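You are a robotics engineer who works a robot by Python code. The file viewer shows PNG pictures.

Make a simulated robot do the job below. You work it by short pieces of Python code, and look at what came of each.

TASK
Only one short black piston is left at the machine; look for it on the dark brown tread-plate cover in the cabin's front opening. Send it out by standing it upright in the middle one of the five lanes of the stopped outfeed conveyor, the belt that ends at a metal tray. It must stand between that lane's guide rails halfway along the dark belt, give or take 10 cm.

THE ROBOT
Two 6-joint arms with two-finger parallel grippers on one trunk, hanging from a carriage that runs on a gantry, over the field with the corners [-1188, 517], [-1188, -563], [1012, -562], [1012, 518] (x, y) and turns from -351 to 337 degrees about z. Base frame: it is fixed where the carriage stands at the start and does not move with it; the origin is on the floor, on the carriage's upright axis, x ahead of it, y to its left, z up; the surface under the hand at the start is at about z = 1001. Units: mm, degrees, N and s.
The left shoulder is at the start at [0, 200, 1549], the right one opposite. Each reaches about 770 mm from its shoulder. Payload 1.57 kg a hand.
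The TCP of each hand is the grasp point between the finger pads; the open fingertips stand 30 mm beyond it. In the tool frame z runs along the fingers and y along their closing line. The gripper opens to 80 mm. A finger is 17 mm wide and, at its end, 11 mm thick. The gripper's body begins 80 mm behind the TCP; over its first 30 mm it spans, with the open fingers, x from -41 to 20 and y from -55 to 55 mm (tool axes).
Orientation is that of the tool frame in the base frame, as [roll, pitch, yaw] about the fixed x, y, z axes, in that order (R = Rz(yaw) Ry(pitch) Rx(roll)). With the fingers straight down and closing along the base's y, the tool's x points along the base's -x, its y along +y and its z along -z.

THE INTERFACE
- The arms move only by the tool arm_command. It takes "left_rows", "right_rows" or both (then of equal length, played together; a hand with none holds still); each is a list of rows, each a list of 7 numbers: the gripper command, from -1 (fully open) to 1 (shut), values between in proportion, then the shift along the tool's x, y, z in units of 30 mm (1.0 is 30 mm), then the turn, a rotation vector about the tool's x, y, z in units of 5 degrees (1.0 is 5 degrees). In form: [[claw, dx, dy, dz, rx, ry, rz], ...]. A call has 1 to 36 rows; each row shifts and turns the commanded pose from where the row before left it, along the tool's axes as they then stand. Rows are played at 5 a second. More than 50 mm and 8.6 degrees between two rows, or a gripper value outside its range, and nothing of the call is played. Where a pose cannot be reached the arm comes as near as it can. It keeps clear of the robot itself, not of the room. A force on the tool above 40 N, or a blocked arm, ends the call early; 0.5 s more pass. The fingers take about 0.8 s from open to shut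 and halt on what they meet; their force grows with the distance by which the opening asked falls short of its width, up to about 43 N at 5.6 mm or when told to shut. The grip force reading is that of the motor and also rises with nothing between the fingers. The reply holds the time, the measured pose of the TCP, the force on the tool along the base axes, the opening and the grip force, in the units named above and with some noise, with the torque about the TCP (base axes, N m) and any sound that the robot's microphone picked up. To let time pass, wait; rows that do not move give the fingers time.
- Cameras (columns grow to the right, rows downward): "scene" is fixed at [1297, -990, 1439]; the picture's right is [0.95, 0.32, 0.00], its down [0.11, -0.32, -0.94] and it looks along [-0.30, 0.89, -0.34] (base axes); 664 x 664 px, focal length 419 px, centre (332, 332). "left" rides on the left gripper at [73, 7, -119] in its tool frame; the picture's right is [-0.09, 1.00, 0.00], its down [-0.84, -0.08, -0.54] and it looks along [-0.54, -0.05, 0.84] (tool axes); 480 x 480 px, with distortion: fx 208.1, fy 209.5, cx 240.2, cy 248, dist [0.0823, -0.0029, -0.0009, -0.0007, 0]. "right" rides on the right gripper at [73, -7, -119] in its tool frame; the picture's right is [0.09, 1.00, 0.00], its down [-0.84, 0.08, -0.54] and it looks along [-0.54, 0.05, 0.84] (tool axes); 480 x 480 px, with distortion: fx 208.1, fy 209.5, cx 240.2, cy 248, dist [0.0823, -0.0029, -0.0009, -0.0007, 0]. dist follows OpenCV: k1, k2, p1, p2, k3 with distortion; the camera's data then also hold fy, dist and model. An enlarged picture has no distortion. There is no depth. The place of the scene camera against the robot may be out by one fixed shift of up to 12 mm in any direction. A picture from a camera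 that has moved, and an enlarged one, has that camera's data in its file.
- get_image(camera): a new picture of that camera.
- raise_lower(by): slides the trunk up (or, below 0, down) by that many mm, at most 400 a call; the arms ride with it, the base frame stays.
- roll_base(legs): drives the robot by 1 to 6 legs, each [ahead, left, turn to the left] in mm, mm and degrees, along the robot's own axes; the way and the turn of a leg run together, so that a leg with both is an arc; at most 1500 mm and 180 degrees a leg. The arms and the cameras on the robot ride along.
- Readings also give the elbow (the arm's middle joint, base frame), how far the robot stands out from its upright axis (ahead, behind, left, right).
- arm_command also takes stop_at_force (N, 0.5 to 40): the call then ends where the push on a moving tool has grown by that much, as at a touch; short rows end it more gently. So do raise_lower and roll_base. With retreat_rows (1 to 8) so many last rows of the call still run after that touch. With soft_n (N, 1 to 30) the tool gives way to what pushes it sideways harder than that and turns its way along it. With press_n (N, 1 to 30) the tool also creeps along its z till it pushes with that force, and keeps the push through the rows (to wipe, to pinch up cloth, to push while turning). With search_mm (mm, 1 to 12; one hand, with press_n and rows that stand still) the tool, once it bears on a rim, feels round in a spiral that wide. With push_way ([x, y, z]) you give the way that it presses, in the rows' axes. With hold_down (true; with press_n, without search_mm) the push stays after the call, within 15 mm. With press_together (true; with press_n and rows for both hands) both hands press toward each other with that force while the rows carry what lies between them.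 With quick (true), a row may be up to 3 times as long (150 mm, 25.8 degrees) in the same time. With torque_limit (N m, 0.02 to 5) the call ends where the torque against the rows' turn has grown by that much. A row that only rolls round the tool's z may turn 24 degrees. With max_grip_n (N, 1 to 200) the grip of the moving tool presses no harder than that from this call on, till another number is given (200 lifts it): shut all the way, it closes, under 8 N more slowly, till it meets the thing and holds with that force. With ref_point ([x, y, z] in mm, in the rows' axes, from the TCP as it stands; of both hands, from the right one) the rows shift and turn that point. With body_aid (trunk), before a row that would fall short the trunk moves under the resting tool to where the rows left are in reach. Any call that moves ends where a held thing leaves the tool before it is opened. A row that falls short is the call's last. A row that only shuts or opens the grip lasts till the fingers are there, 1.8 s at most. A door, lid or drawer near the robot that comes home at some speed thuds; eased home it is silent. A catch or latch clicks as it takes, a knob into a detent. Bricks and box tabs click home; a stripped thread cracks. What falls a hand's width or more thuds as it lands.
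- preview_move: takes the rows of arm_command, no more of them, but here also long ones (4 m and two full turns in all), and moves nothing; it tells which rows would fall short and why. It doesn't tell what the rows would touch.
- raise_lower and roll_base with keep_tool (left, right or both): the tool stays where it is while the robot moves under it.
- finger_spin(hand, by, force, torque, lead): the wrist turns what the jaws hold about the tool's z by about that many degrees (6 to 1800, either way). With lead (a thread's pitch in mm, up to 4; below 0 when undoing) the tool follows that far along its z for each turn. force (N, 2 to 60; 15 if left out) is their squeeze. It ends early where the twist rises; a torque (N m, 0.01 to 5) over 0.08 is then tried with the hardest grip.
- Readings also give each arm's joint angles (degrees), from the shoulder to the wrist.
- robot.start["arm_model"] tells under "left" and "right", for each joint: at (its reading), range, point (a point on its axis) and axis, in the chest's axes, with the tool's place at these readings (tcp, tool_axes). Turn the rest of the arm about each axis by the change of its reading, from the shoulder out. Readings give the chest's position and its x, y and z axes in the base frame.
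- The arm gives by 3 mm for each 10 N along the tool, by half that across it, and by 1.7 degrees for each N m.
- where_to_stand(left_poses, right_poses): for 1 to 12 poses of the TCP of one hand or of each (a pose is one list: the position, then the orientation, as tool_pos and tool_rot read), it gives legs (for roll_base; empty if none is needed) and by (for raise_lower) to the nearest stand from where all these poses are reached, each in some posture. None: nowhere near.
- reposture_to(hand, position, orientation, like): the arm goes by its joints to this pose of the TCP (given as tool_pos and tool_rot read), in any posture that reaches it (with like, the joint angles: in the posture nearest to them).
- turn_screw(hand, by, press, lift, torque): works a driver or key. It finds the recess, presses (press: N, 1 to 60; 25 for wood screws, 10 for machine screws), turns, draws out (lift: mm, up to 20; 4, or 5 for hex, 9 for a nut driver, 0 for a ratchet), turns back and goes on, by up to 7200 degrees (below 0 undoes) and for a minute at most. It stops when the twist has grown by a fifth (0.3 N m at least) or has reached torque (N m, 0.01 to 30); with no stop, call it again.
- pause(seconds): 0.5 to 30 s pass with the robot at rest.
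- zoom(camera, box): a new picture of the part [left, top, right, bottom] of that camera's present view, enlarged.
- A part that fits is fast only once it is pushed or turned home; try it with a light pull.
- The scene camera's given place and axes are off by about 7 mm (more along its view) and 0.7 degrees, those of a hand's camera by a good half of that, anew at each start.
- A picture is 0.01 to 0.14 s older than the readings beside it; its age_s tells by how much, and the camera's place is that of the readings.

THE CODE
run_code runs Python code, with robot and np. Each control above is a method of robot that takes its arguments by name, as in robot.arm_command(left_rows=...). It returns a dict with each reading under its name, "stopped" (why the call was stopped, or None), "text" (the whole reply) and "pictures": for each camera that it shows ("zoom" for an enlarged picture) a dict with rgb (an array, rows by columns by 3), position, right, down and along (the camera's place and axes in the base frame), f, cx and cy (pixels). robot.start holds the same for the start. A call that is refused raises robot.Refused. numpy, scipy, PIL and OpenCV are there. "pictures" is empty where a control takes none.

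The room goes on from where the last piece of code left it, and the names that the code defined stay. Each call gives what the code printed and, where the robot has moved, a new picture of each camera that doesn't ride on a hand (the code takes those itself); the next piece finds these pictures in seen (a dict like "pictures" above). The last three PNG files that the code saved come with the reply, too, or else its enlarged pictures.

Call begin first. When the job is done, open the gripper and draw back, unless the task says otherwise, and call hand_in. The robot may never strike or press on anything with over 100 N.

Request:
begin()

```text
The code runs in /workdir/runs/start0.
t: 0.0
left_tool_pos: [519.1, 199.4, 1172.3]
left_tool_rot: [180.0, 57.3, -180.0]
left_contact_force: [-0.2, -0.4, 0.3]
left_torque: [0.01, -0.01, -0.01]
left_finger_gap: 80.0
left_grasp_force: 0.1
left_joint angles: [0.0, 11.9, 0.0, 94.6, 0.0, -49.2, 0.0]
left_elbow: [92.2, 199.8, 1259.7]
right_tool_pos: [520.4, -199.1, 1199.1]
right_tool_rot: [180.0, 57.5, -179.9]
right_contact_force: [0.2, -0.2, 0.8]
right_torque: [-0.01, -0.01, 0.01]
right_finger_gap: 80.0
right_grasp_force: 0.1
right_joint angles: [0.0, 12.8, 0.0, 99.8, 0.0, -55.0, 0.0]
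right_elbow: [100.9, -200.6, 1260.5]
trunk travel left (down, up): [-548.0, 88.0]
robot x, y, heading: [-3.7, 1.3, -0.1]
stands out: [550.0, 94.0, 263.0, 263.0]
chest position: [0.4, 0.8, 1548.4]
chest axes: [[1.0, 0.0, 0.0], [0.0, 1.0, 0.0], [0.0, 0.0, 1.0]]
at 0 s; pictures: scene
```

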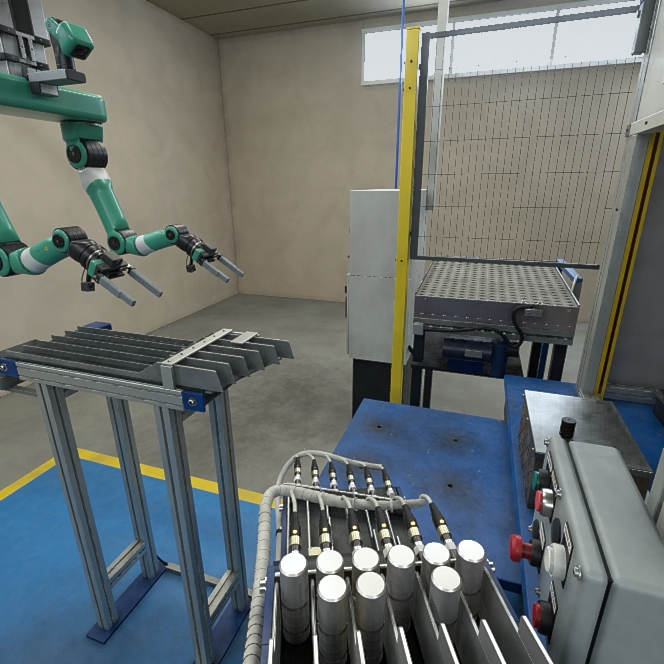

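```python
from PIL import Image
import json
print(robot.start.keys())
print(json.dumps(robot.start['arm_model'], default=str))
def save(p,name):
    Image.fromarray(np.asarray(p['rgb']).astype(np.uint8)).save(name)
for c in ['left','right']:
    r=robot.get_image(camera=c)
    p=r['pictures'][c]
    print({k:v for k,v in p.items() if k!='rgb'})
    save(p,c+'.png')
print(r['text'])
```

```text
dict_keys(['stopped', 'text', 't', 'left_tool_pos', 'left_tool_rot', 'left_contact_force', 'left_torque', 'left_finger_gap', 'left_grasp_force', 'left_joint angles', 'left_elbow', 'right_tool_pos', 'right_tool_rot', 'right_contact_force', 'right_torque', 'right_finger_gap', 'right_grasp_force', 'right_joint angles', 'right_elbow', 'trunk travel left (down, up)', 'robot x, y, heading', 'stands out', 'chest position', 'chest axes', 'pictures', 'arm_model'])
{"left": {"at": [0.0, 11.92, 0.0, 94.56, 0.0, -49.18, -0.01], "range": [[-107.0, 107.0], [-66.0, 124.0], [0.0, 0.0], [2.0, 147.0], [-164.0, 164.0], [-55.0, 115.0], [-172.0, 172.0]], "point": [[0.0, 199.6, 95.2], [0.0, 199.6, 0.0], [18.8, 199.6, -88.9], [95.3, 199.6, -289.4], [176.9, 199.6, -300.2], [330.2, 199.6, -254.8], [389.1, 199.6, -292.6]], "axis": [[0.0, 0.0, 1.0], [0.0, -1.0, 0.0], [0.0, 0.0, 0.0], [0.0, -1.0, 0.0], [-0.9589, 0.0, -0.2836], [0.0, -1.0, 0.0], [-0.8415, 0.0, 0.5403]], "slides": [false, false, false, false, false, false, false], "tcp": [519.5, 199.6, -376.4], "tool_axes": [[-0.5403, 0.0001, -0.8415], [0.0, 1.0, 0.0001], [0.8415, 0.0, -0.5403]]}, "right": {"at": [0.0, 12.84, 0.0, 99.8, 0.02, -55.0, -0.04], "range": [[-107.0, 107.0], [-66.0, 124.0], [0.0, 0.0], [2.0, 147.0], [-164.0, 164.0], [-55.0, 115.0], [-172.0, 172.0]], "point": [[0.0, -199.6, 95.2], [0.0, -199.6, 0.0], [20.2, -199.6, -88.6], [99.9, -199.6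, -287.9], [182.2, -199.6, -289.8], [329.7, -199.6, -228.2], [388.9, -199.6, -265.7]], "axis": [[0.0, 0.0, -1.0], [-0.0001, -1.0, 0.0], [0.0, 0.0, 0.0], [-0.0001, -1.0, 0.0], [0.9229, 0.0, 0.3849], [0.0001, -1.0, -0.0003], [0.8447, 0.0002, -0.5353]], "slides": [false, false, false, false, false, false, false], "tcp": [519.8, -199.5, -348.7], "tool_axes": [[-0.5353, -0.0005, -0.8447], [-0.0005, 1.0, -0.0003], [0.8447, 0.0002, -0.5353]]}}
{'position': array([ 380.2,  206. , 1176.6]), 'right': array([0.0495, 0.9958, 0.0764]), 'down': array([-0.0032, -0.0764,  0.9971]), 'along': array([ 9.988e-01, -4.960e-02, -5.000e-04]), 'f': 208.1, 'cx': 240.2, 'cy': 248.0, 'fy': 209.5, 'dist': array([ 0.0823, -0.0029, -0.0009, -0.0007,  0.    ]), 'model': 'radial', 'age_s': 0.048}
{'position': array([ 379.5, -205.2, 1201.1]), 'right': array([-0.0485,  0.9956, -0.08  ]), 'down': array([-0.0107,  0.0796,  0.9967]), 'along': array([0.9988, 0.0492, 0.0068]), 'f': 208.1, 'cx': 240.2, 'cy': 248.0, 'fy': 209.5, 'dist': array([ 0.0823, -0.0029, -0.0009, -0.0007,  0.    ]), 'model': 'radial', 'age_s': 0.021}
taken
at 0 s; pictures: left.png, right.png
```

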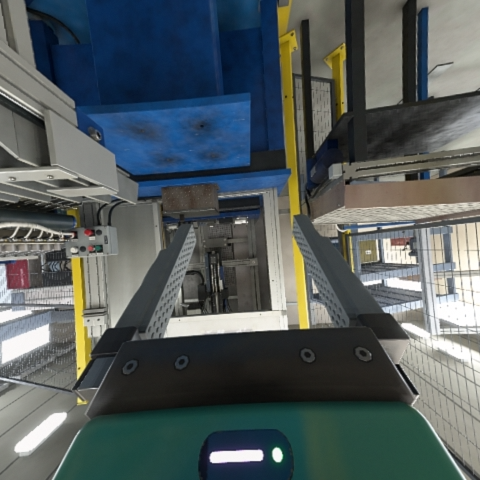

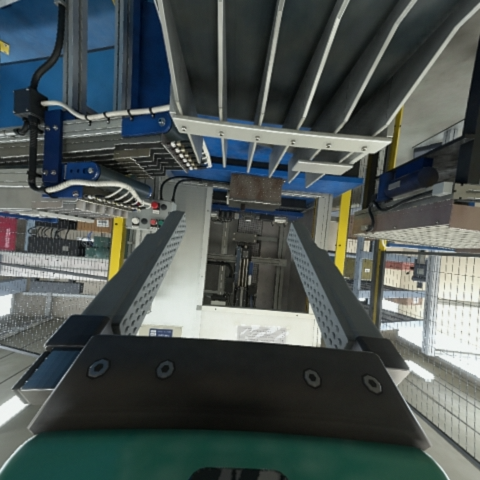

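```python
def zoom(cam,box,name,flip=False):
    r=robot.zoom(camera=cam,box=box)
    p=r['pictures']['zoom']
    im=Image.fromarray(np.asarray(p['rgb']).astype(np.uint8))
    if flip: im=im.rotate(180)
    im.save(name)
    print(name,im.size,{k:v for k,v in p.items() if k!='rgb'})
    return p
zl=zoom('left',[140,150,260,270],'zl.png',True)
zr=zoom('right',[200,140,320,260],'zr.png',True)
zs=zoom('scene',[490,350,664,524],'zs.png')
print({k:v for k,v in robot.start['pictures']['scene'].items() if k!='rgb'})
```

```text
zl.png (480, 480) {'position': array([ 380.2,  206. , 1176.6]), 'right': array([0.0495, 0.9958, 0.0764]), 'down': array([-0.0032, -0.0764,  0.9971]), 'along': array([ 9.988e-01, -4.960e-02, -5.000e-04]), 'f': 846.1, 'cx': 399.5, 'cy': 389.8, 'age_s': 0.048}
zr.png (480, 480) {'position': array([ 379.5, -205.2, 1201.1]), 'right': array([-0.0485,  0.9956, -0.08  ]), 'down': array([-0.0107,  0.0796,  0.9967]), 'along': array([0.9988, 0.0492, 0.0068]), 'f': 839.0, 'cx': 161.5, 'cy': 427.4, 'age_s': 0.021}
zs.png (664, 664) {'position': array([1297., -990., 1439.]), 'right': array([0.9476, 0.3194, 0.    ]), 'down': array([ 0.1075, -0.3189, -0.9417]), 'along': array([-0.3008,  0.8923, -0.3365]), 'f': 1599.0, 'cx': -602.9, 'cy': -68.7, 'age_s': 0.037}
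{'position': array([1297., -990., 1439.]), 'right': array([0.9476, 0.3194, 0.    ]), 'down': array([ 0.1075, -0.3189, -0.9417]), 'along': array([-0.3008,  0.8923, -0.3365]), 'f': 419.0, 'cx': 332.0, 'cy': 332.0, 'age_s': 0.037}
at 0 s; pictures: zl.png, zr.png, zs.png
```

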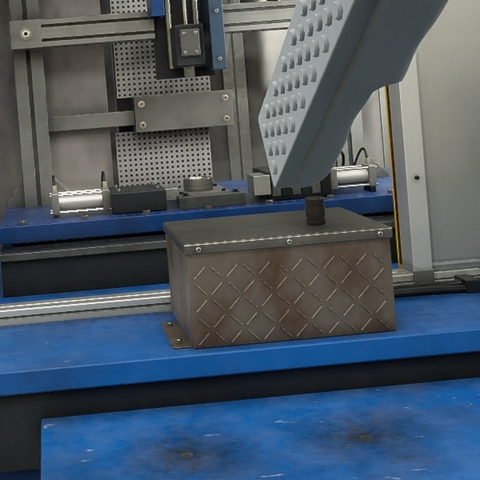

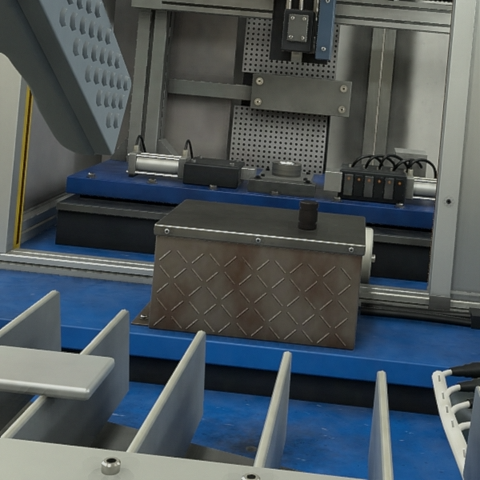

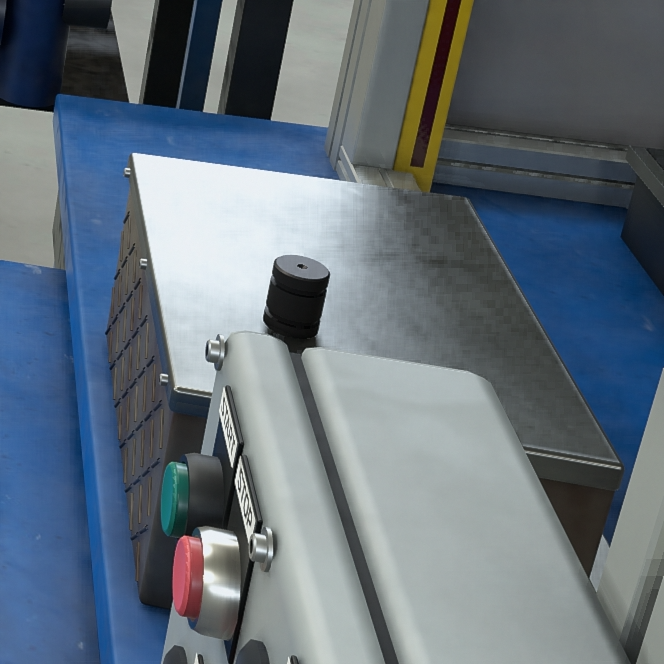

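```python
import cv2
def ray(p,u,v):
    if 'dist' in p and p.get('dist') is not None:
        K=np.array([[p['f'],0,p['cx']],[0,p['fy'],p['cy']],[0,0,1.]])
        x,y=cv2.undistortPoints(np.array([[[u,v]]],float),K,np.array(p['dist'],float))[0,0]
    else:
        x=(u-p['cx'])/p['f']; y=(v-p['cy'])/p.get('fy',p['f'])
    d=np.array(p['along'])+x*np.array(p['right'])+y*np.array(p['down'])
    return np.array(p['position'],float),d/np.linalg.norm(d)
def tri(*rays):
    A=np.zeros((3,3));b=np.zeros(3)
    for o,d in rays:
        M=np.eye(3)-np.outer(d,d);A+=M;b+=M@o
    x=np.linalg.solve(A,b)
    return x,[round(float(np.linalg.norm(np.cross(x-o,d))),1) for o,d in rays]
def atz(r,z):
    o,d=r; return o+d*(z-o[2])/d[2]
def proj(p,X):
    X=np.array(X,float)-p['position']
    c=np.array([X@p['right'],X@p['down'],X@p['along']])
    x,y=c[0]/c[2],c[1]/c[2]
    if 'dist' in p:
        k1,k2,p1,p2,k3=p['dist'];r2=x*x+y*y;s=1+k1*r2+k2*r2*r2
        x,y=x*s+2*p1*x*y+p2*(r2+2*x*x),y*s+p1*(r2+2*y*y)+2*p2*x*y
    return np.array([p['cx']+p['f']*x,p['cy']+p.get('fy',p['f'])*y])
np.set_printoptions(precision=1,suppress=True)
F=lambda p,u,v: ray(p,479-u,479-v)
print('piston top',tri(F(zl,315,198),F(zr,309,203),ray(zs,301,267)))
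print('cover front left',tri(F(zl,184,246),F(zr,155,225),ray(zs,132,154)))
print('cover front right',tri(F(zl,392,228),F(zr,365,245),ray(zs,173,390)))
print('cover back left',tri(F(zl,163,223),F(zr,186,200),ray(zs,466,197)))
print('cover back right',tri(F(zl,341,208),F(zr,365,217),ray(zs,622,465)))
z1=zoom('scene',[0,230,320,550],'z1.png')
z2=zoom('scene',[230,400,494,664],'z2.png')
z3=zoom('scene',[380,170,640,430],'z3.png')
```

```text
piston top (array([1510.1, -157.1, 1002.3]), [2.3, 3.5, 5.0])
cover front left (array([1451.4,   35.4,  964.6]), [2.0, 5.5, 7.0])
cover front right (array([1447.5, -234.8,  965.7]), [1.6, 3.8, 5.2])
cover back left (array([1637.7,   34.4,  966. ]), [1.1, 5.2, 6.0])
cover back right (array([1634.2, -235.7,  966.9]), [0.6, 3.3, 3.7])
z1.png (664, 664) {'position': array([1297., -990., 1439.]), 'right': array([0.9, 0.3, 0. ]), 'down': array([ 0.1, -0.3, -0.9]), 'along': array([-0.3,  0.9, -0.3]), 'f': 869.5, 'cx': 688.9, 'cy': 211.6, 'age_s': 0.037}
z2.png (664, 664) {'position': array([1297., -990., 1439.]), 'right': array([0.9, 0.3, 0. ]), 'down': array([ 0.1, -0.3, -0.9]), 'along': array([-0.3,  0.9, -0.3]), 'f': 1053.9, 'cx': 256.5, 'cy': -171.0, 'age_s': 0.037}
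z3.png (664, 664) {'position': array([1297., -990., 1439.]), 'right': array([0.9, 0.3, 0. ]), 'down': array([ 0.1, -0.3, -0.9]), 'along': array([-0.3,  0.9, -0.3]), 'f': 1070.1, 'cx': -122.6, 'cy': 413.7, 'age_s': 0.037}
at 0 s; pictures: z1.png, z2.png, z3.png
```

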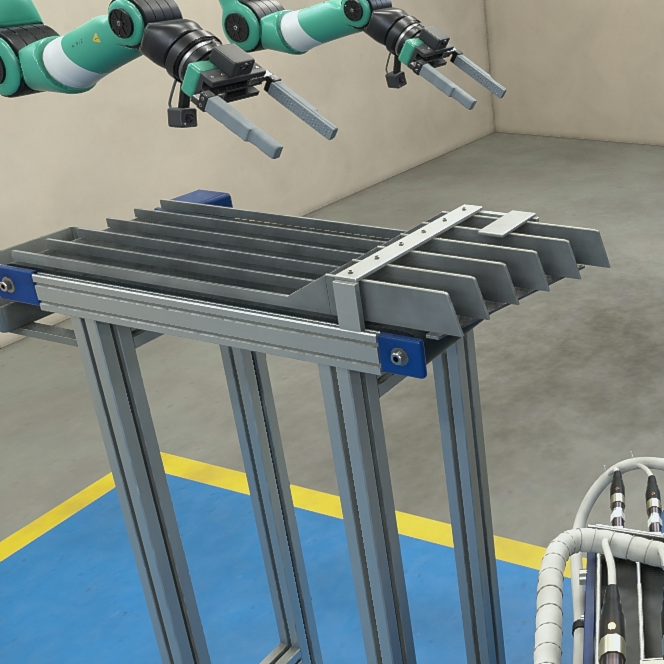

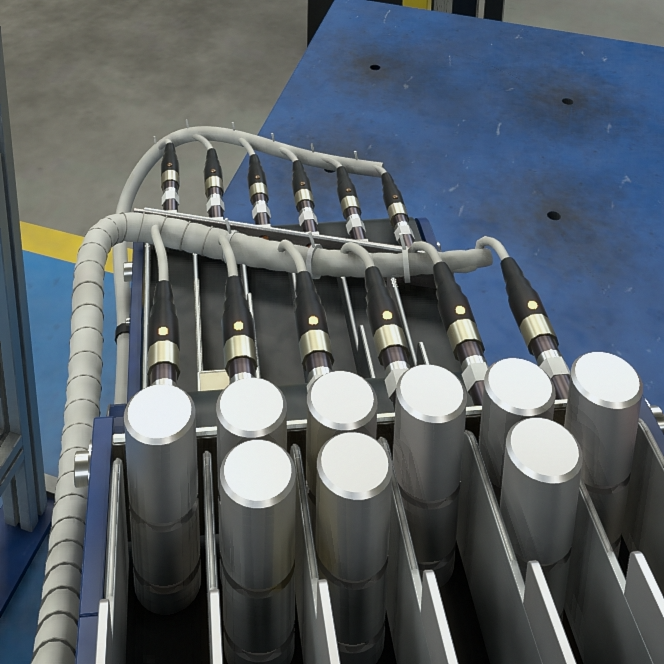

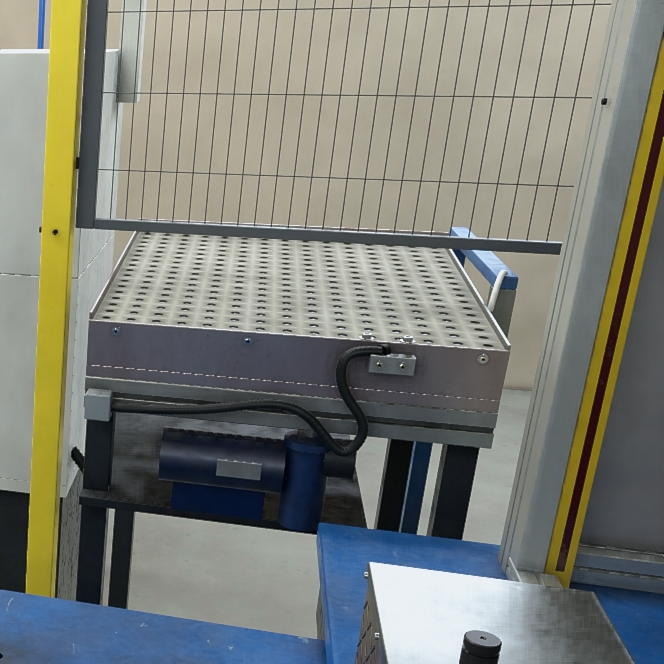

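```python
from scipy.spatial.transform import Rotation as Rot
np.set_printoptions(precision=2,suppress=True)
S0=robot.start['pictures']['scene']
for uv in [(460,337),(610,268),(40,305),(160,200),(335,275),(480,207),(14,250)]:
    print(uv,[atz(ray(z1,*uv),z)[:2] for z in (1000,1030,1060)])
last=dict(robot.start)
def upd(r):
    for k,v in r.items():
        if k!='pictures': last[k]=v
    return r
def RM(rpy): return Rot.from_euler('xyz',rpy,degrees=True).as_matrix()
def RPY(R): return Rot.from_matrix(R).as_euler('xyz',degrees=True)
def pose(h): return np.array(last[h+'_tool_pos'],float),RM(last[h+'_tool_rot'])
def mkrows(p0,R0,p1,R1,claw,step=25,astep=5,n=None):
    p1=np.array(p1,float)
    rv=Rot.from_matrix(R0.T@R1).as_rotvec(degrees=True)
    if n is None: n=max(1,int(np.ceil(max(np.linalg.norm(p1-p0)/step,np.linalg.norm(rv)/astep))))
    rows=[];R=R0.copy();dR=Rot.from_rotvec(rv/n,degrees=True).as_matrix()
    for i in range(n):
        d=R.T@((p1-p0)/n)
        rows.append([float(claw)]+list(map(float,d/30))+list(map(float,rv/n/5)))
        R=R@dR
    return rows
claw={'left':-1,'right':-1}
def brief(r,h):
    print('stopped:',r['stopped'],'| pos',r[h+'_tool_pos'],'rot',r[h+'_tool_rot'],'F',r[h+'_contact_force'],'gap',r[h+'_finger_gap'],'grip',r[h+'_grasp_force'],'q',r[h+'_joint angles'],'base',r['robot x, y, heading'],'chest',r['chest position'])
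def preview(h,p1,R1,**kw):
    p0,R0=pose(h)
    rows=mkrows(p0,R0,p1,R1,claw[h],**kw)
    r=robot.preview_move(**{h+'_rows':rows});print(r['text']);return r
def move(h,p1,R1=None,step=25,astep=5,**kw):
    p0,R0=pose(h)
    if R1 is None:R1=R0
    rows=mkrows(p0,R0,p1,R1,claw[h],step,astep)
    for i in range(0,len(rows),36):
        r=upd(robot.arm_command(**{h+'_rows':rows[i:i+36]},**kw))
        if r['stopped']:break
    brief(r,h);return r
def down(pitch=0,yaw=0): return RM([180,pitch,180+yaw])
print(down(0),down(57))
preview('right',[350,-199,1230],down(0))
preview('right',[300,-199,1230],down(-20))
```

```text
(460, 337) [array([ 799.96, -281.54]), array([ 833.93, -329.95]), array([ 867.89, -378.36])]
(610, 268) [array([877.62, -59.59]), array([ 906.28, -123.17]), array([ 934.94, -186.75])]
(40, 305) [array([ 297.5 , -368.42]), array([ 365.8 , -410.89]), array([ 434.11, -453.37])]
(160, 200) [array([106.26, -38.28]), array([ 187.64, -103.32]), array([ 269.01, -168.36])]
(335, 275) [array([ 561.68, -189.24]), array([ 611.93, -243.96]), array([ 662.18, -298.68])]
(480, 207) [array([596.45,  92.21]), array([644.32,  18.26]), array([692.2, -55.7])]
(14, 250) [array([  99.24, -258.16]), array([ 181.09, -308.17]), array([ 262.94, -358.18])]
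[[-1.  0.  0.]
 [ 0.  1.  0.]
 [ 0.  0. -1.]] [[-0.54  0.    0.84]
 [ 0.    1.    0.  ]
 [-0.84  0.   -0.54]]
right hand would fall short: row 1, 2, 3, 4, 5, 6, 7, 8, 9, 10, 11, 12 (row 1: joint 5 at its end (1 is at the shoulder); short by 14.0 mm and 5.0 degrees; no clear posture reaches the last pose from here; with body_aid the robot looks for a place from which the rows are in reach)
right hand would fall short: row 1, 2, 3, 4, 5, 6, 7, 8, 9, 10, 11, 12, 13, 14, 15, 16 (row 1: joint 5 at its end (1 is at the shoulder); short by 14.0 mm and 5.0 degrees; no clear posture reaches the last pose from here; with body_aid the robot looks for a place from which the rows are in reach)
at 0 s; pictures: scene
```

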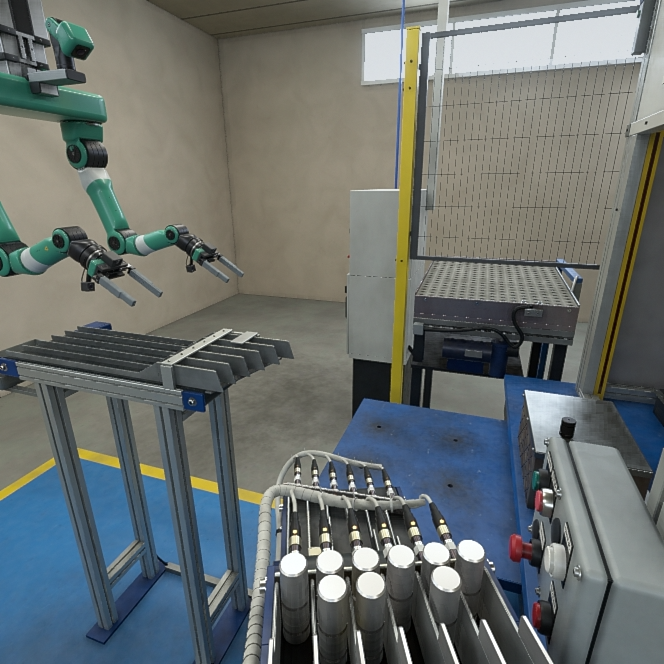

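```python
from scipy.optimize import least_squares
AM=robot.start['arm_model']
def fk(h,q,chest=None,axes=None,pts=False):
    m=AM[h];T=np.eye(4);P=[]
    for i in range(7):
        a=np.array(m['axis'][i]);p=np.array(m['point'][i])
        P.append(T[:3,:3]@p+T[:3,3])
        if np.linalg.norm(a)<.5: continue
        R=Rot.from_rotvec(a/np.linalg.norm(a)*np.radians(q[i]-m['at'][i])).as_matrix()
        M=np.eye(4);M[:3,:3]=R;M[:3,3]=p-R@p;T=T@M
    c=np.array(last['chest position'] if chest is None else chest,float)
    A=np.array(last['chest axes']).T if axes is None else axes
    p=c+A@(T[:3,:3]@np.array(m['tcp'])+T[:3,3]);R=A@T[:3,:3]@np.array(m['tool_axes']).T
    if pts: return p,R,[c+A@x for x in P]
    return p,R
def ik(h,p,R,q0=None,chest=None,axes=None,n=25):
    rg=np.array(AM[h]['range']);idx=[0,1,3,4,5,6];out=[]
    rs=np.random.RandomState(0)
    def res(x):
        q=np.zeros(7);q[idx]=x;pp,RR=fk(h,q,chest,axes)
        return np.r_[pp-p,3*Rot.from_matrix(RR.T@R).as_rotvec(degrees=True)]
    starts=[np.clip(np.array(q0,float)[idx],rg[idx,0]+.01,rg[idx,1]-.01)] if q0 is not None else [rs.uniform(rg[idx,0],rg[idx,1]) for _ in range(n)]
    for s in starts:
        r=least_squares(res,s,bounds=(rg[idx,0],rg[idx,1]),max_nfev=60)
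        q=np.zeros(7);q[idx]=r.x
        if q0 is not None: return q,np.linalg.norm(r.fun)
        if np.linalg.norm(r.fun)<1 and not any(np.abs(q-o).max()<2 for o in out): out.append(q)
    return out
p,R=fk('right',last['right_joint angles']);print(p,RPY(R))
for q in [[0,12.8,0,99.8,0,-55,170],[0,-10,0,120,0,-55,170],[0,-30,0,135,0,-55,170],[0,-10,0,120,160,100,0],[0,0,0,110,160,80,0]]:
    p,R,P=fk('right',q,pts=True)
    print(q,p,RPY(R),'cam',p+R@np.array([73,-7,-119]),R@np.array([-.54,.05,.84]),'elbow',P[3],'wrist',P[5])
```

```text
[ 519.96 -198.76 1199.34] [-180.    57.6 -180. ]
[0, 12.8, 0, 99.8, 0, -55, 170] [ 520.   -198.89 1199.41] [164.69 -56.25  18.21] cam [ 457.41 -179.31 1322.86] [ 0.43 -0.14 -0.89] elbow [ 100.1  -198.8  1260.43] wrist [ 329.94 -198.8  1319.97]
[0, -10, 0, 120, 0, -55, 170] [ 397.42 -198.88 1164.29] [166.07 -53.77  17.09] cam [ 340.49 -179.3  1290.45] [ 0.39 -0.14 -0.91] elbow [ -19.28 -198.79 1244.3 ] wrist [ 213.02 -198.79 1293.35]
[0, -30, 0, 135, 0, -55, 170] [ 286.04 -198.87 1153.35] [168.3  -48.97  15.34] cam [ 240.32 -179.29 1283.99] [ 0.31 -0.14 -0.94] elbow [-122.11 -198.78 1269.37] wrist [ 113.59 -198.78 1297.99]
[0, -10, 0, 120, 160, 100, 0] [ 247.61 -274.68 1084.14] [160.92 -10.57  -3.46] cam [ 301.81 -232.35 1205.84] [-0.41 -0.3  -0.86] elbow [ -19.28 -198.79 1244.3 ] wrist [ 213.07 -198.81 1293.21]
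[0, 0, 0, 110, 160, 80, 0] [ 374.16 -274.68 1112.08] [158.36 -29.35   3.91] cam [ 381.38 -223.68 1242.03] [-0.07 -0.36 -0.93] elbow [  33.82 -198.79 1245.5 ] wrist [ 266.18 -198.82 1294.41]
at 0 s; pictures: none, as the robot has not moved
```

```python
r=upd(robot.raise_lower(by=80));brief(r,'right')
p,R=fk('right',[0,5,0,105,0,-52,168])
print(p,RPY(R))
r=upd(robot.reposture_to(hand='right',position=list(p),orientation=list(RPY(R)),like=[0,5,0,105,0,-52,168]));brief(r,'right')
def shot(c,name=None,flip=False,scale=2):
    r=robot.get_image(camera=c);p=r['pictures'][c]
    im=Image.fromarray(np.asarray(p['rgb']).astype(np.uint8))
    if flip: im=im.rotate(180)
    if scale!=1: im=im.resize((im.size[0]*scale,im.size[1]*scale),Image.LANCZOS)
    im.save(name or c+'.png');print(c,p['position'],p['along']);return p
c1=shot('right')
```

```text
stopped: None | pos [519.9, -200.5, 1279.8] rot [180.0, 57.5, -179.9] F [-1.0, -0.5, -0.1] gap 80.0 grip 0.1 q [0.0, 12.8, 0.0, 99.9, 0.1, -55.1, -0.1] base [-3.7, 1.3, -0.1] chest [-0.4, -0.9, 1629.1]
[ 482.5  -200.59 1260.09] [161.59 -56.05  21.86]
stopped: None | pos [482.7, -201.0, 1261.1] rot [161.5, -55.9, 21.8] F [0.2, -0.6, 0.3] gap 80.0 grip 0.1 q [0.1, 5.0, 0.0, 105.2, 0.0, -52.2, 167.9] base [-3.7, 1.3, -0.1] chest [-0.4, -0.9, 1629.1]
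right [ 419.  -177.2 1382.6] [ 0.44 -0.16 -0.88]
at 5 s; pictures: scene, right.png
```

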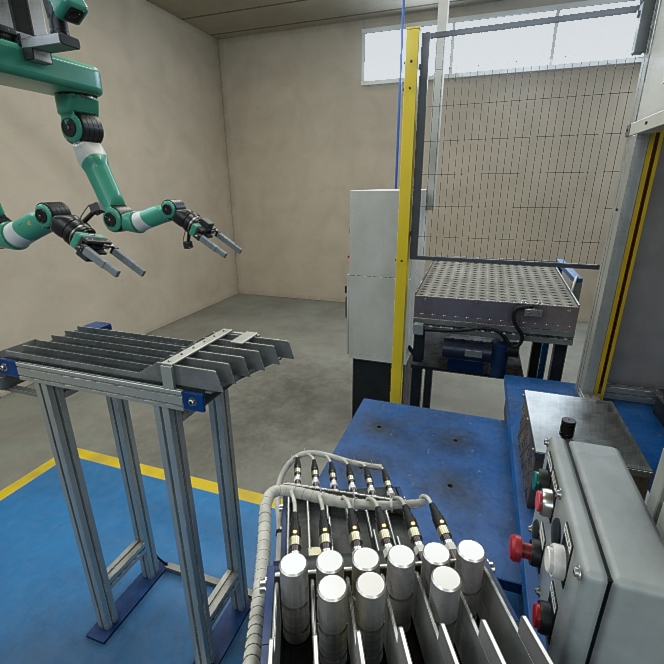

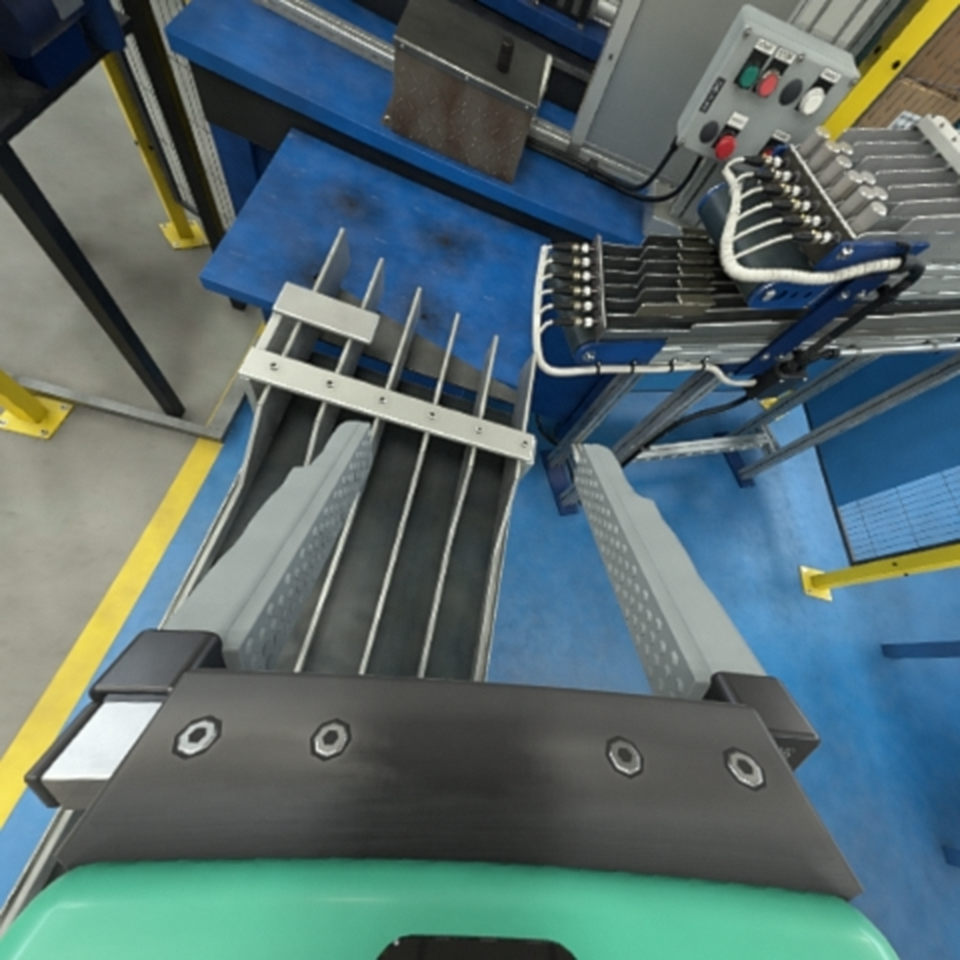

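```python
r=upd(robot.roll_base(legs=[[-380,0,0]]));brief(r,'right')
c2=shot('right')
```

```text
stopped: None | pos [83.1, -200.4, 1259.5] rot [161.4, -55.9, 22.0] F [0.1, -0.2, 0.3] gap 80.0 grip 0.2 q [0.1, 5.0, 0.0, 105.2, 0.0, -52.3, 167.8] base [-401.7, 1.5, -0.1] chest [-400.0, 0.7, 1628.4]
right [  18.9 -178.3 1382.8] [ 0.44 -0.17 -0.88]
at 8 s; pictures: scene, right.png
```

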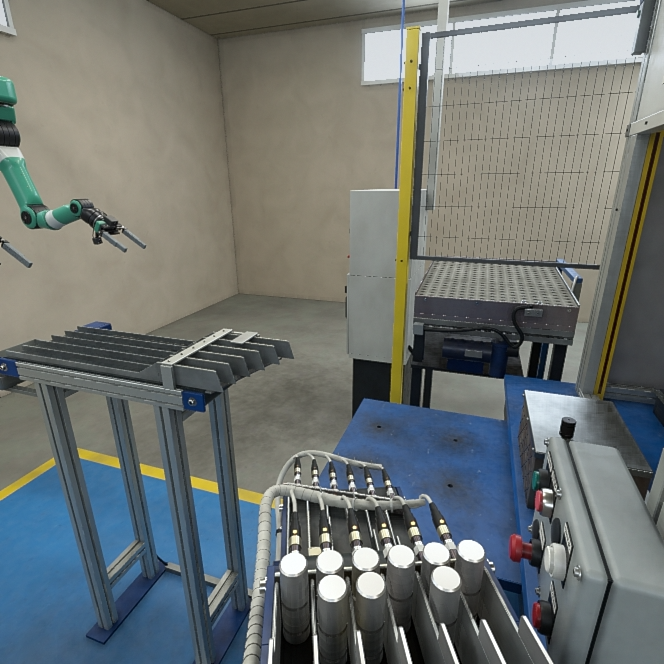

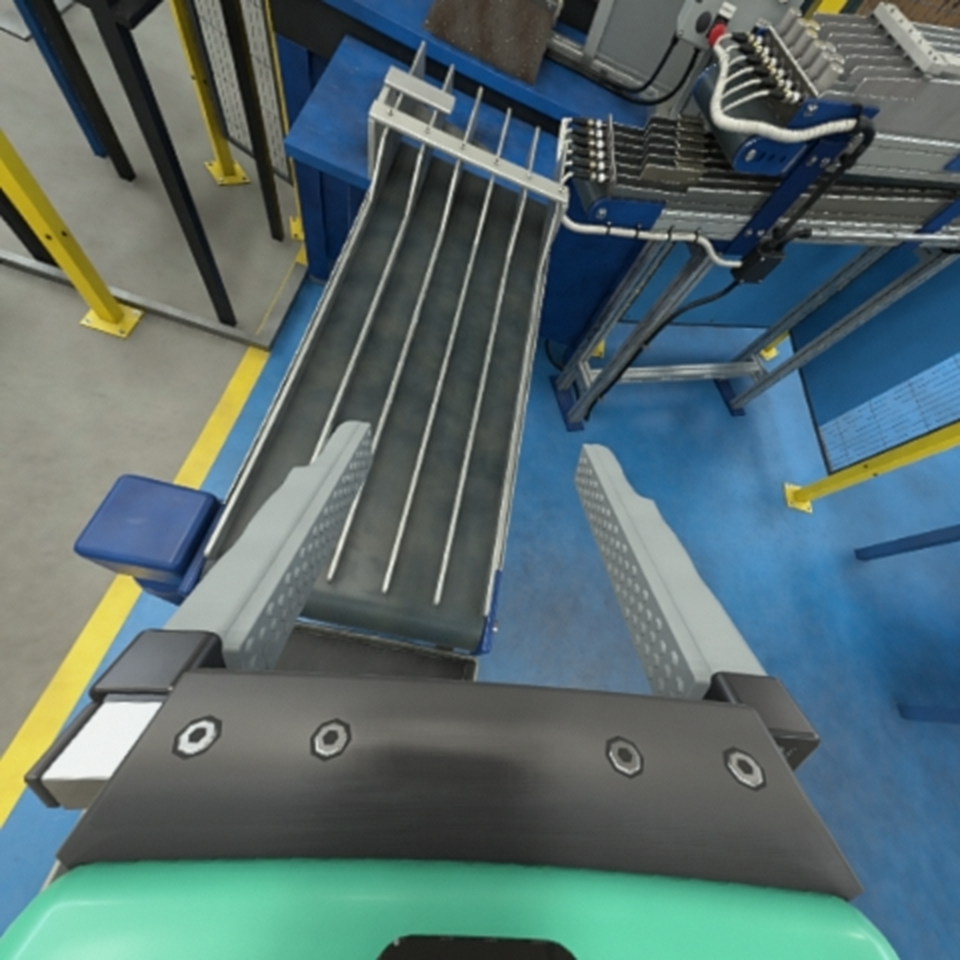

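```python
a1=zoom('right',[90,200,290,400],'a1.png')
a2=zoom('right',[160,10,300,150],'a2.png')
def big(p,name,s=2):
    im=Image.fromarray(np.asarray(p['rgb']).astype(np.uint8));im.resize((im.size[0]*s,im.size[1]*s),Image.LANCZOS).save(name)
big(a1,'a1.png');big(a2,'a2.png')
r=upd(robot.roll_base(legs=[[-80,170,0]]));brief(r,'right')
c3=shot('right')
```

```text
a1.png (480, 480) {'position': array([  18.9, -178.3, 1382.8]), 'right': array([ 0.16, -0.95,  0.26]), 'down': array([-0.89, -0.25, -0.39]), 'along': array([ 0.44, -0.17, -0.88]), 'f': 516.9, 'cx': 357.3, 'cy': 118.5, 'age_s': 0.034}
a2.png (480, 480) {'position': array([  18.9, -178.3, 1382.8]), 'right': array([ 0.16, -0.95,  0.26]), 'down': array([-0.89, -0.25, -0.39]), 'along': array([ 0.44, -0.17, -0.88]), 'f': 733.1, 'cx': 274.1, 'cy': 788.8, 'age_s': 0.034}
stopped: None | pos [4.8, -27.8, 1260.0] rot [161.5, -55.9, 21.7] F [-0.4, 0.2, 0.1] gap 80.0 grip 0.0 q [0.1, 5.0, 0.0, 105.2, -0.1, -52.3, 167.9] base [-473.8, 170.8, -0.0] chest [-477.9, 173.9, 1628.7]
right [ -58.4   -5.2 1382.5] [ 0.44 -0.17 -0.88]
at 9 s; pictures: scene, a1.png, a2.png, right.png
```

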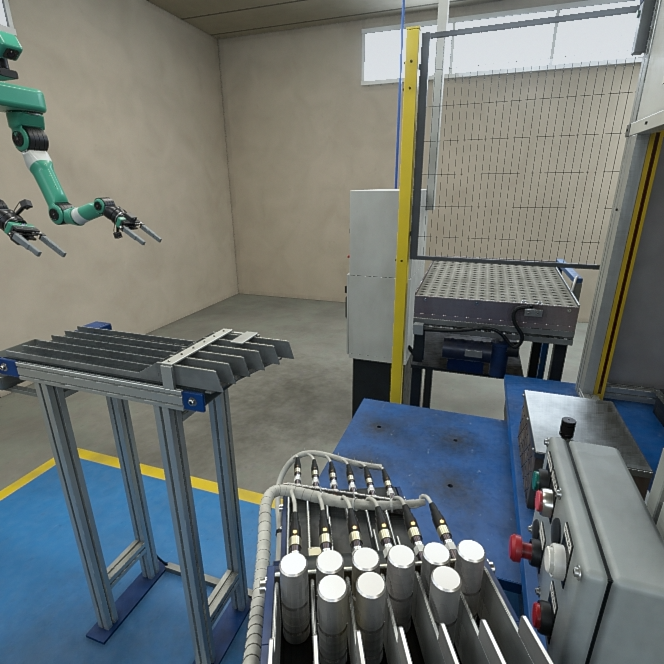

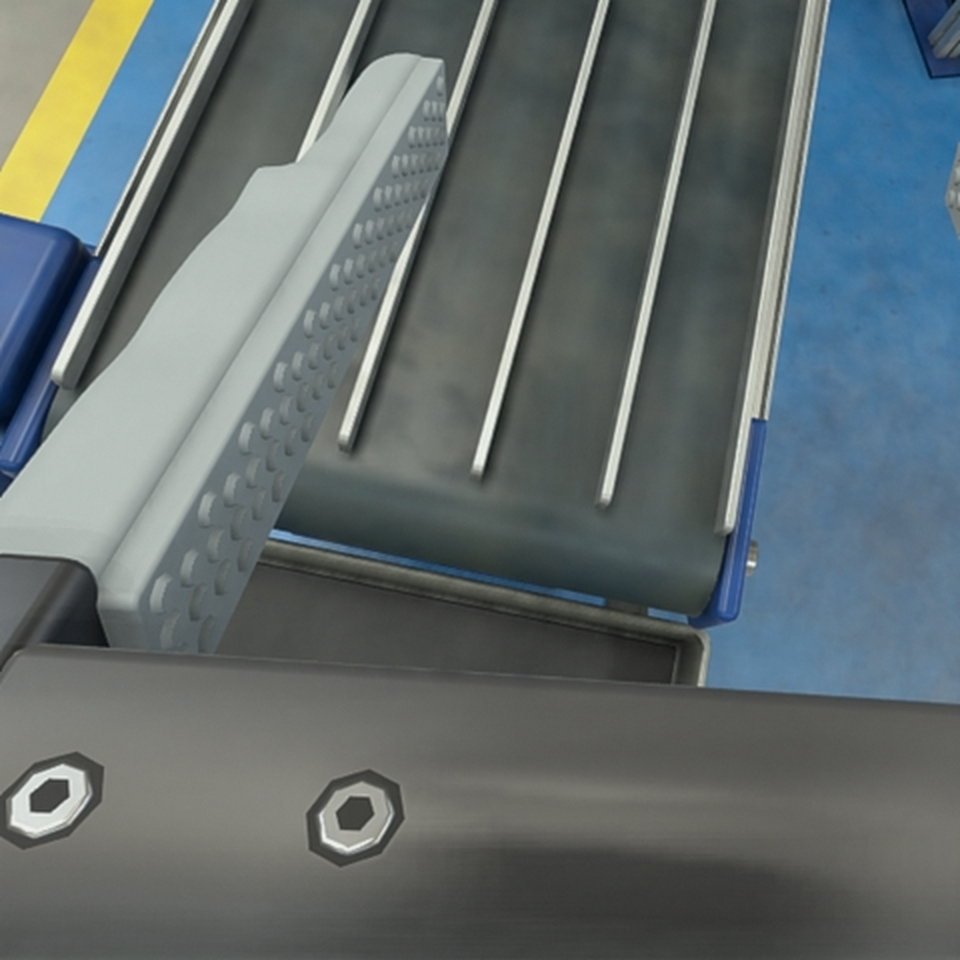

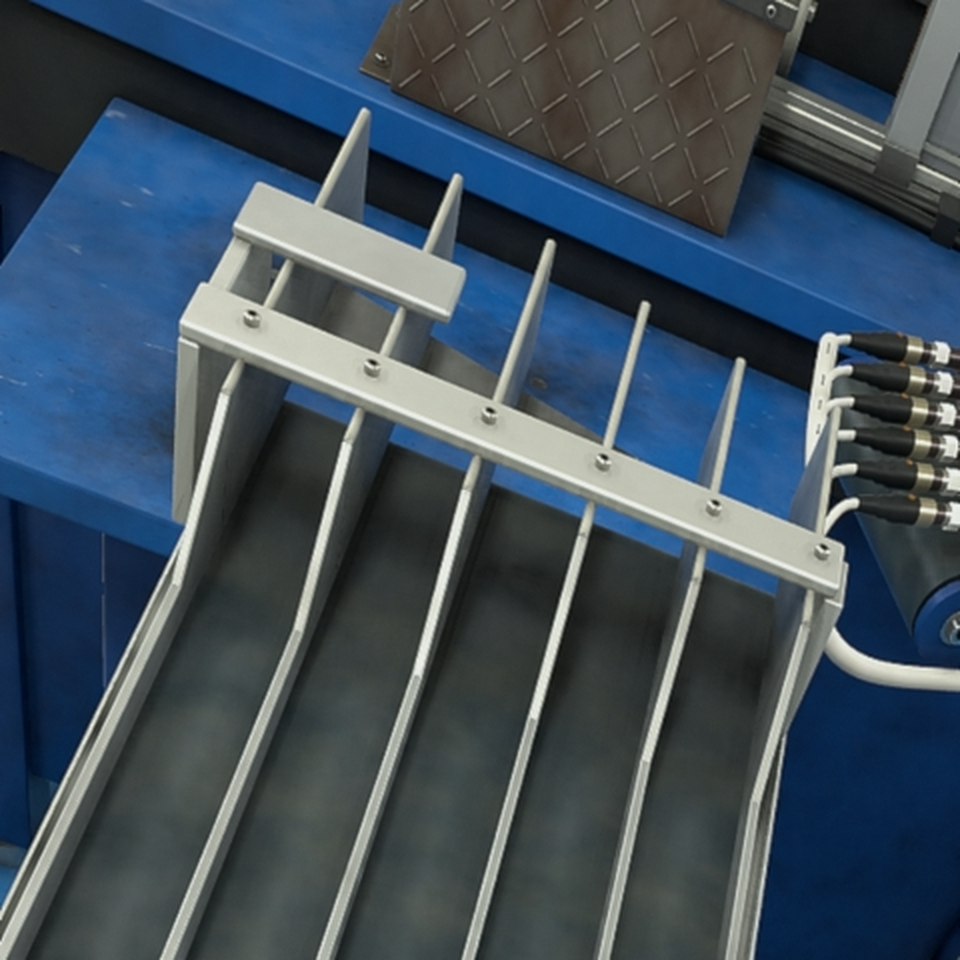

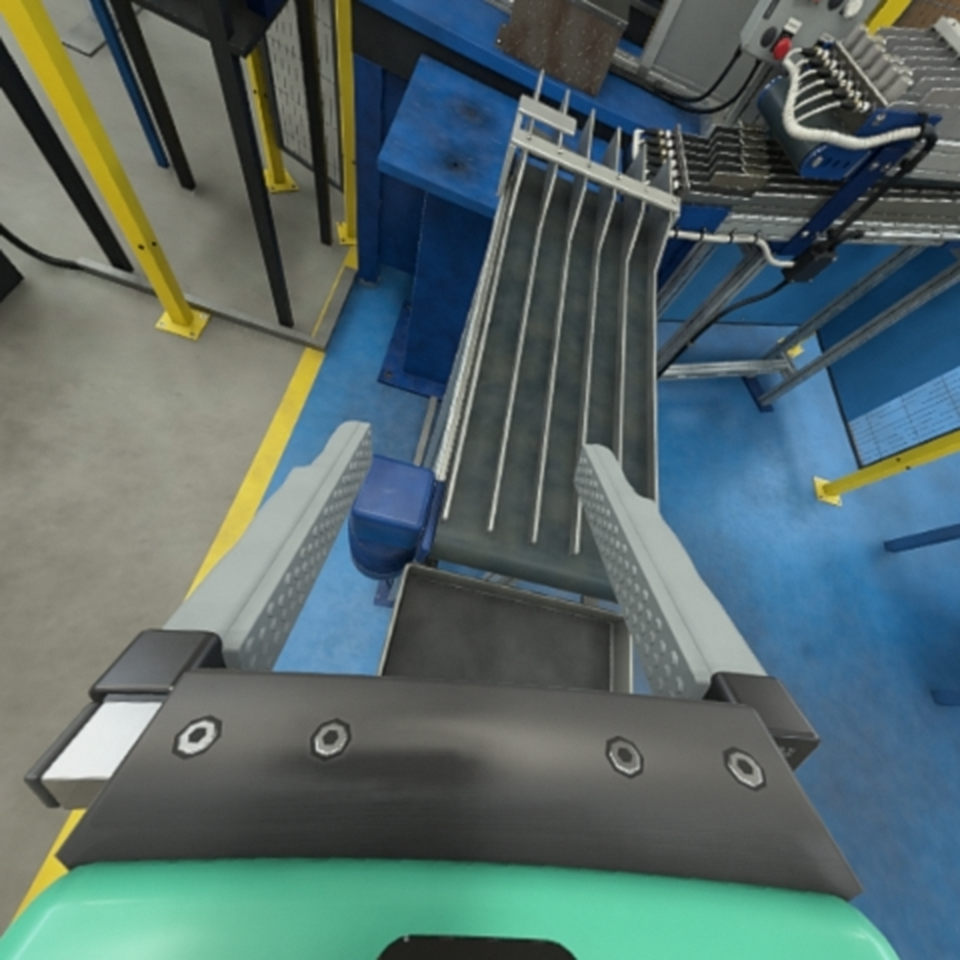

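```python
b1=zoom('right',[190,200,330,340],'b1.png');big(b1,'b1.png')
b2=zoom('right',[230,25,350,145],'b2.png');big(b2,'b2.png')
s1=zoom('scene',[0,290,130,420],'s1.png')
```

```text
b1.png (480, 480) {'position': array([ -58.4,   -5.2, 1382.5]), 'right': array([ 0.16, -0.95,  0.26]), 'down': array([-0.89, -0.25, -0.39]), 'along': array([ 0.44, -0.17, -0.88]), 'f': 721.5, 'cx': 172.9, 'cy': 166.0, 'age_s': 0.051}
b2.png (480, 480) {'position': array([ -58.4,   -5.2, 1382.5]), 'right': array([ 0.16, -0.95,  0.26]), 'down': array([-0.89, -0.25, -0.39]), 'along': array([ 0.44, -0.17, -0.88]), 'f': 863.2, 'cx': 41.3, 'cy': 869.3, 'age_s': 0.051}
s1.png (664, 664) {'position': array([1297., -990., 1439.]), 'right': array([0.95, 0.32, 0.  ]), 'down': array([ 0.11, -0.32, -0.94]), 'along': array([-0.3 ,  0.89, -0.34]), 'f': 2140.3, 'cx': 1695.8, 'cy': 214.5, 'age_s': 0.034}
at 9 s; pictures: b1.png, b2.png, s1.png
```

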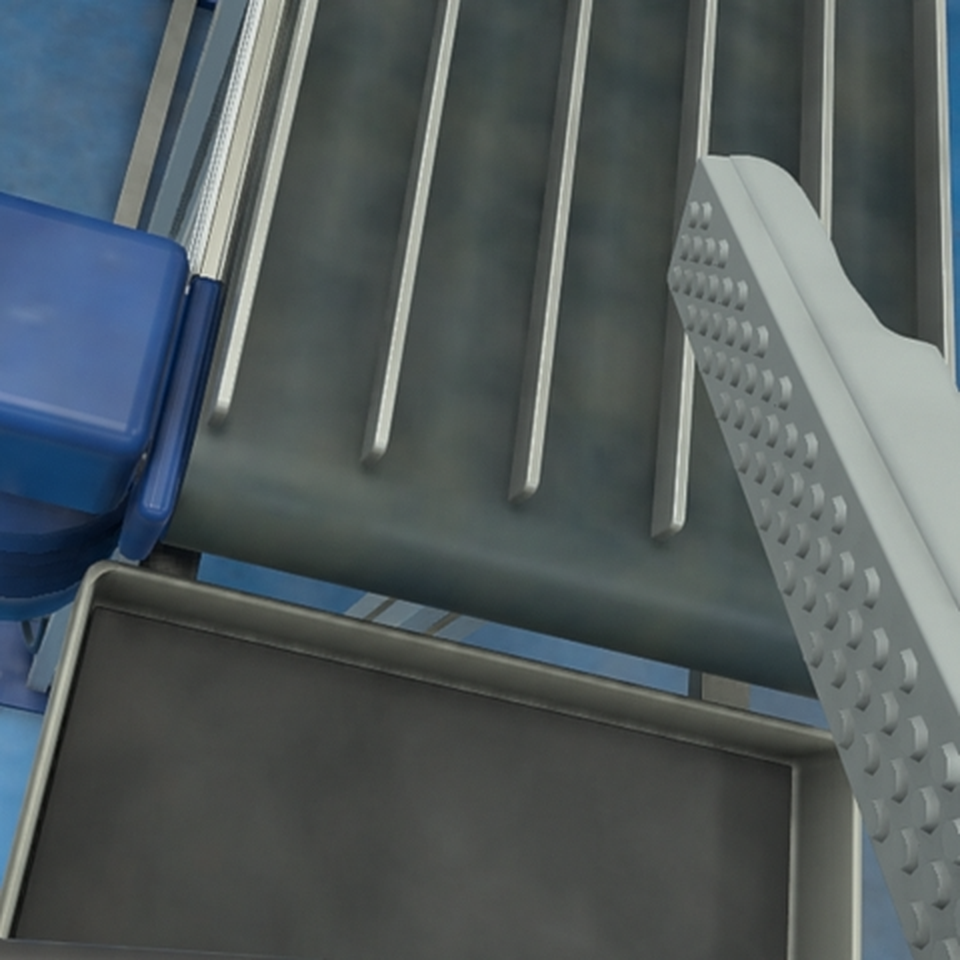

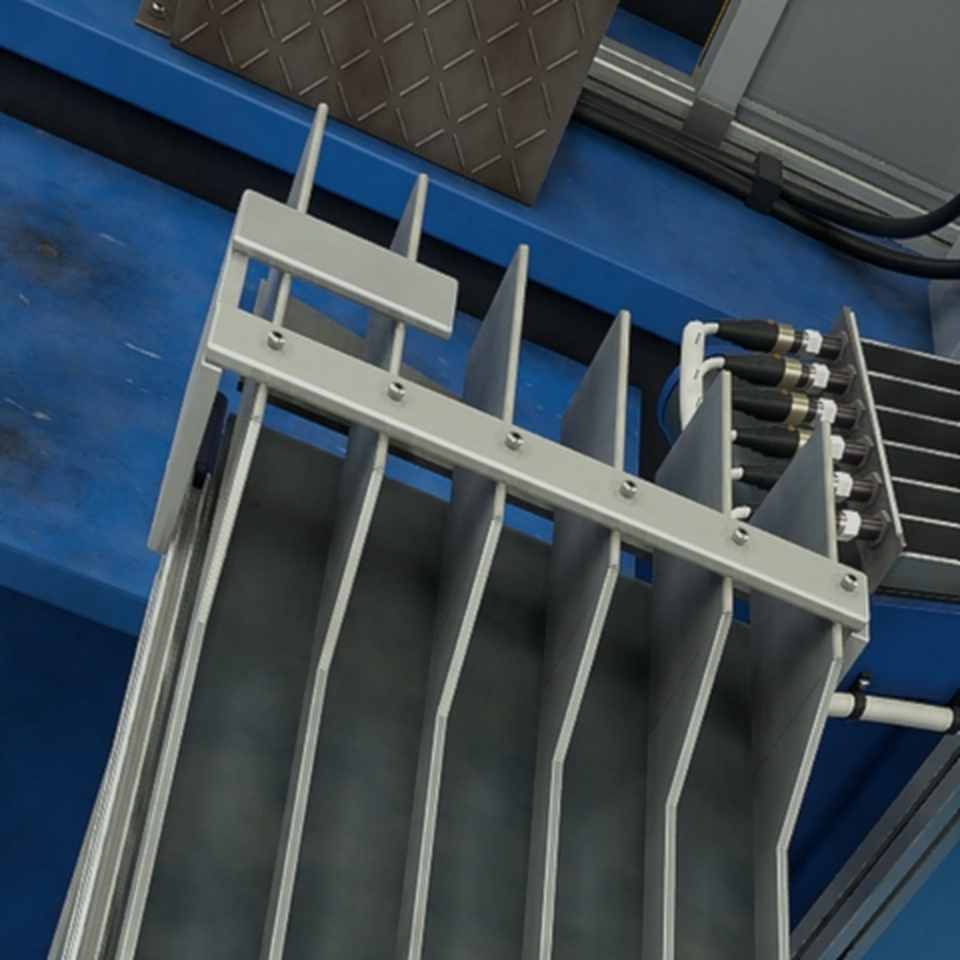

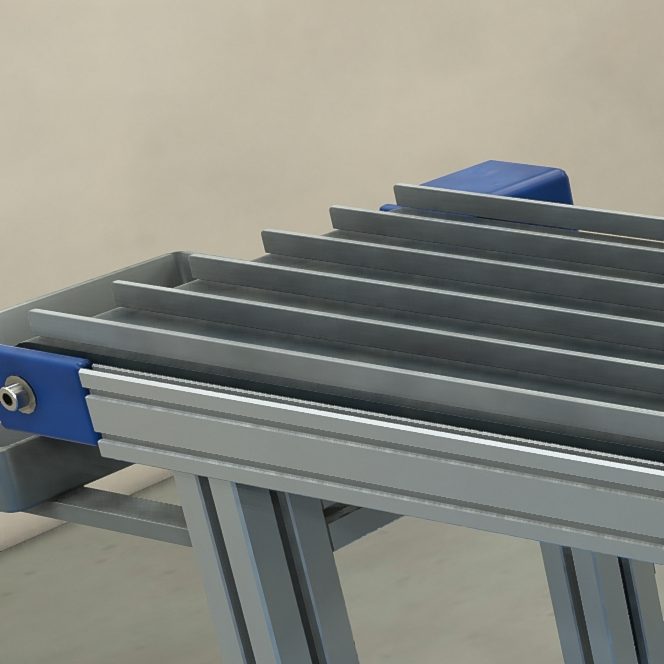

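```python
B=lambda p,u,v: ray(p,(u-.5)/2,(v-.5)/2)
print('rail ends')
print(0,tri(B(a1,62,378),B(b1,220,412)),tri(B(a1,62,378),B(b1,220,412),ray(s1,394,183)))
print(2,tri(B(a1,345,440),B(b1,531,487)),tri(B(a1,345,440),B(b1,531,487),ray(s1,262,231)))
print(3,tri(B(a1,478,470),B(b1,677,527)),tri(B(a1,478,470),B(b1,677,527),ray(s1,190,255)))
print(4,tri(B(a1,606,499),ray(s1,113,281)))
print(5,tri(B(a1,728,529),ray(s1,29,310)))
print('screws')
for u,v in zip([(252,316),(372,365),(489,413),(603,460),(714,506),(822,550)],[(276,338),(397,389),(514,438),(629,486),(741,534),(850,580)]):
    print(tri(B(a2,*u),B(b2,*v)))
print('bends')
for u,v in zip([(177,585),(298,632),(417,677),(533,720),(646,762),(756,803)],[(201,622),(323,668),(441,715),(557,761),(671,806),(782,849)]):
    print(tri(B(a2,*u),B(b2,*v)))
print('belt far edge',[atz(B(a2,*u),1001) for u in [(300,408),(520,497),(740,583)]])
print('belt near edge',[atz(B(a1,*u),975) for u in [(300,532),(500,574),(690,612)]])
print('axle',atz(ray(s1,10,397),975),atz(ray(z1,399,357),975))
```

```text
rail ends
0 (array([  91.16,  -43.04, 1012.56]), [1.0, 1.0]) (array([ 97.01, -38.7 , 999.71]), [2.5, 6.3, 6.5])
2 (array([  90.6 , -134.28, 1014.88]), [0.8, 0.8]) (array([  97.12, -132.42, 1000.53]), [2.9, 7.1, 8.1])
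3 (array([  89.92, -179.86, 1014.48]), [1.2, 1.2]) (array([  96.18, -178.6 , 1001.83]), [2.8, 7.6, 9.6])
4 (array([  96.88, -221.16, 1000.62]), [6.7, 6.7])
5 (array([  95.61, -267.38, 1001.44]), [7.4, 7.4])
screws
(array([ 647.44,  -47.29, 1058.67]), [1.3, 1.3])
(array([ 645.77,  -92.87, 1059.09]), [1.3, 1.3])
(array([ 646.08, -138.24, 1058.56]), [1.3, 1.3])
(array([ 645.51, -183.78, 1058.45]), [1.2, 1.2])
(array([ 644.9 , -229.38, 1058.13]), [1.2, 1.2])
(array([ 644.94, -274.92, 1057.73]), [1.2, 1.2])
bends
(array([ 552.03,  -46.69, 1015.49]), [1.2, 1.2])
(array([ 550.6 ,  -91.97, 1015.9 ]), [0.8, 0.8])
(array([ 551.56, -137.44, 1014.57]), [0.8, 0.8])
(array([ 551.82, -183.2 , 1013.87]), [1.0, 1.0])
(array([ 551.19, -229.04, 1013.77]), [1.2, 1.2])
(array([ 551.2 , -274.91, 1013.38]), [1.2, 1.2])
belt far edge [array([ 711.73,  -56.37, 1001.  ]), array([ 709.52, -153.98, 1001.  ]), array([ 709.33, -256.27, 1001.  ])]
belt near edge [array([  64.05, -124.07,  975.  ]), array([  63.34, -196.93,  975.  ]), array([  63.31, -270.43,  975.  ])]
axle [ 141.44 -306.98  975.  ] [ 734.57 -301.96  975.  ]
at 9 s; pictures: none, as the robot has not moved
```

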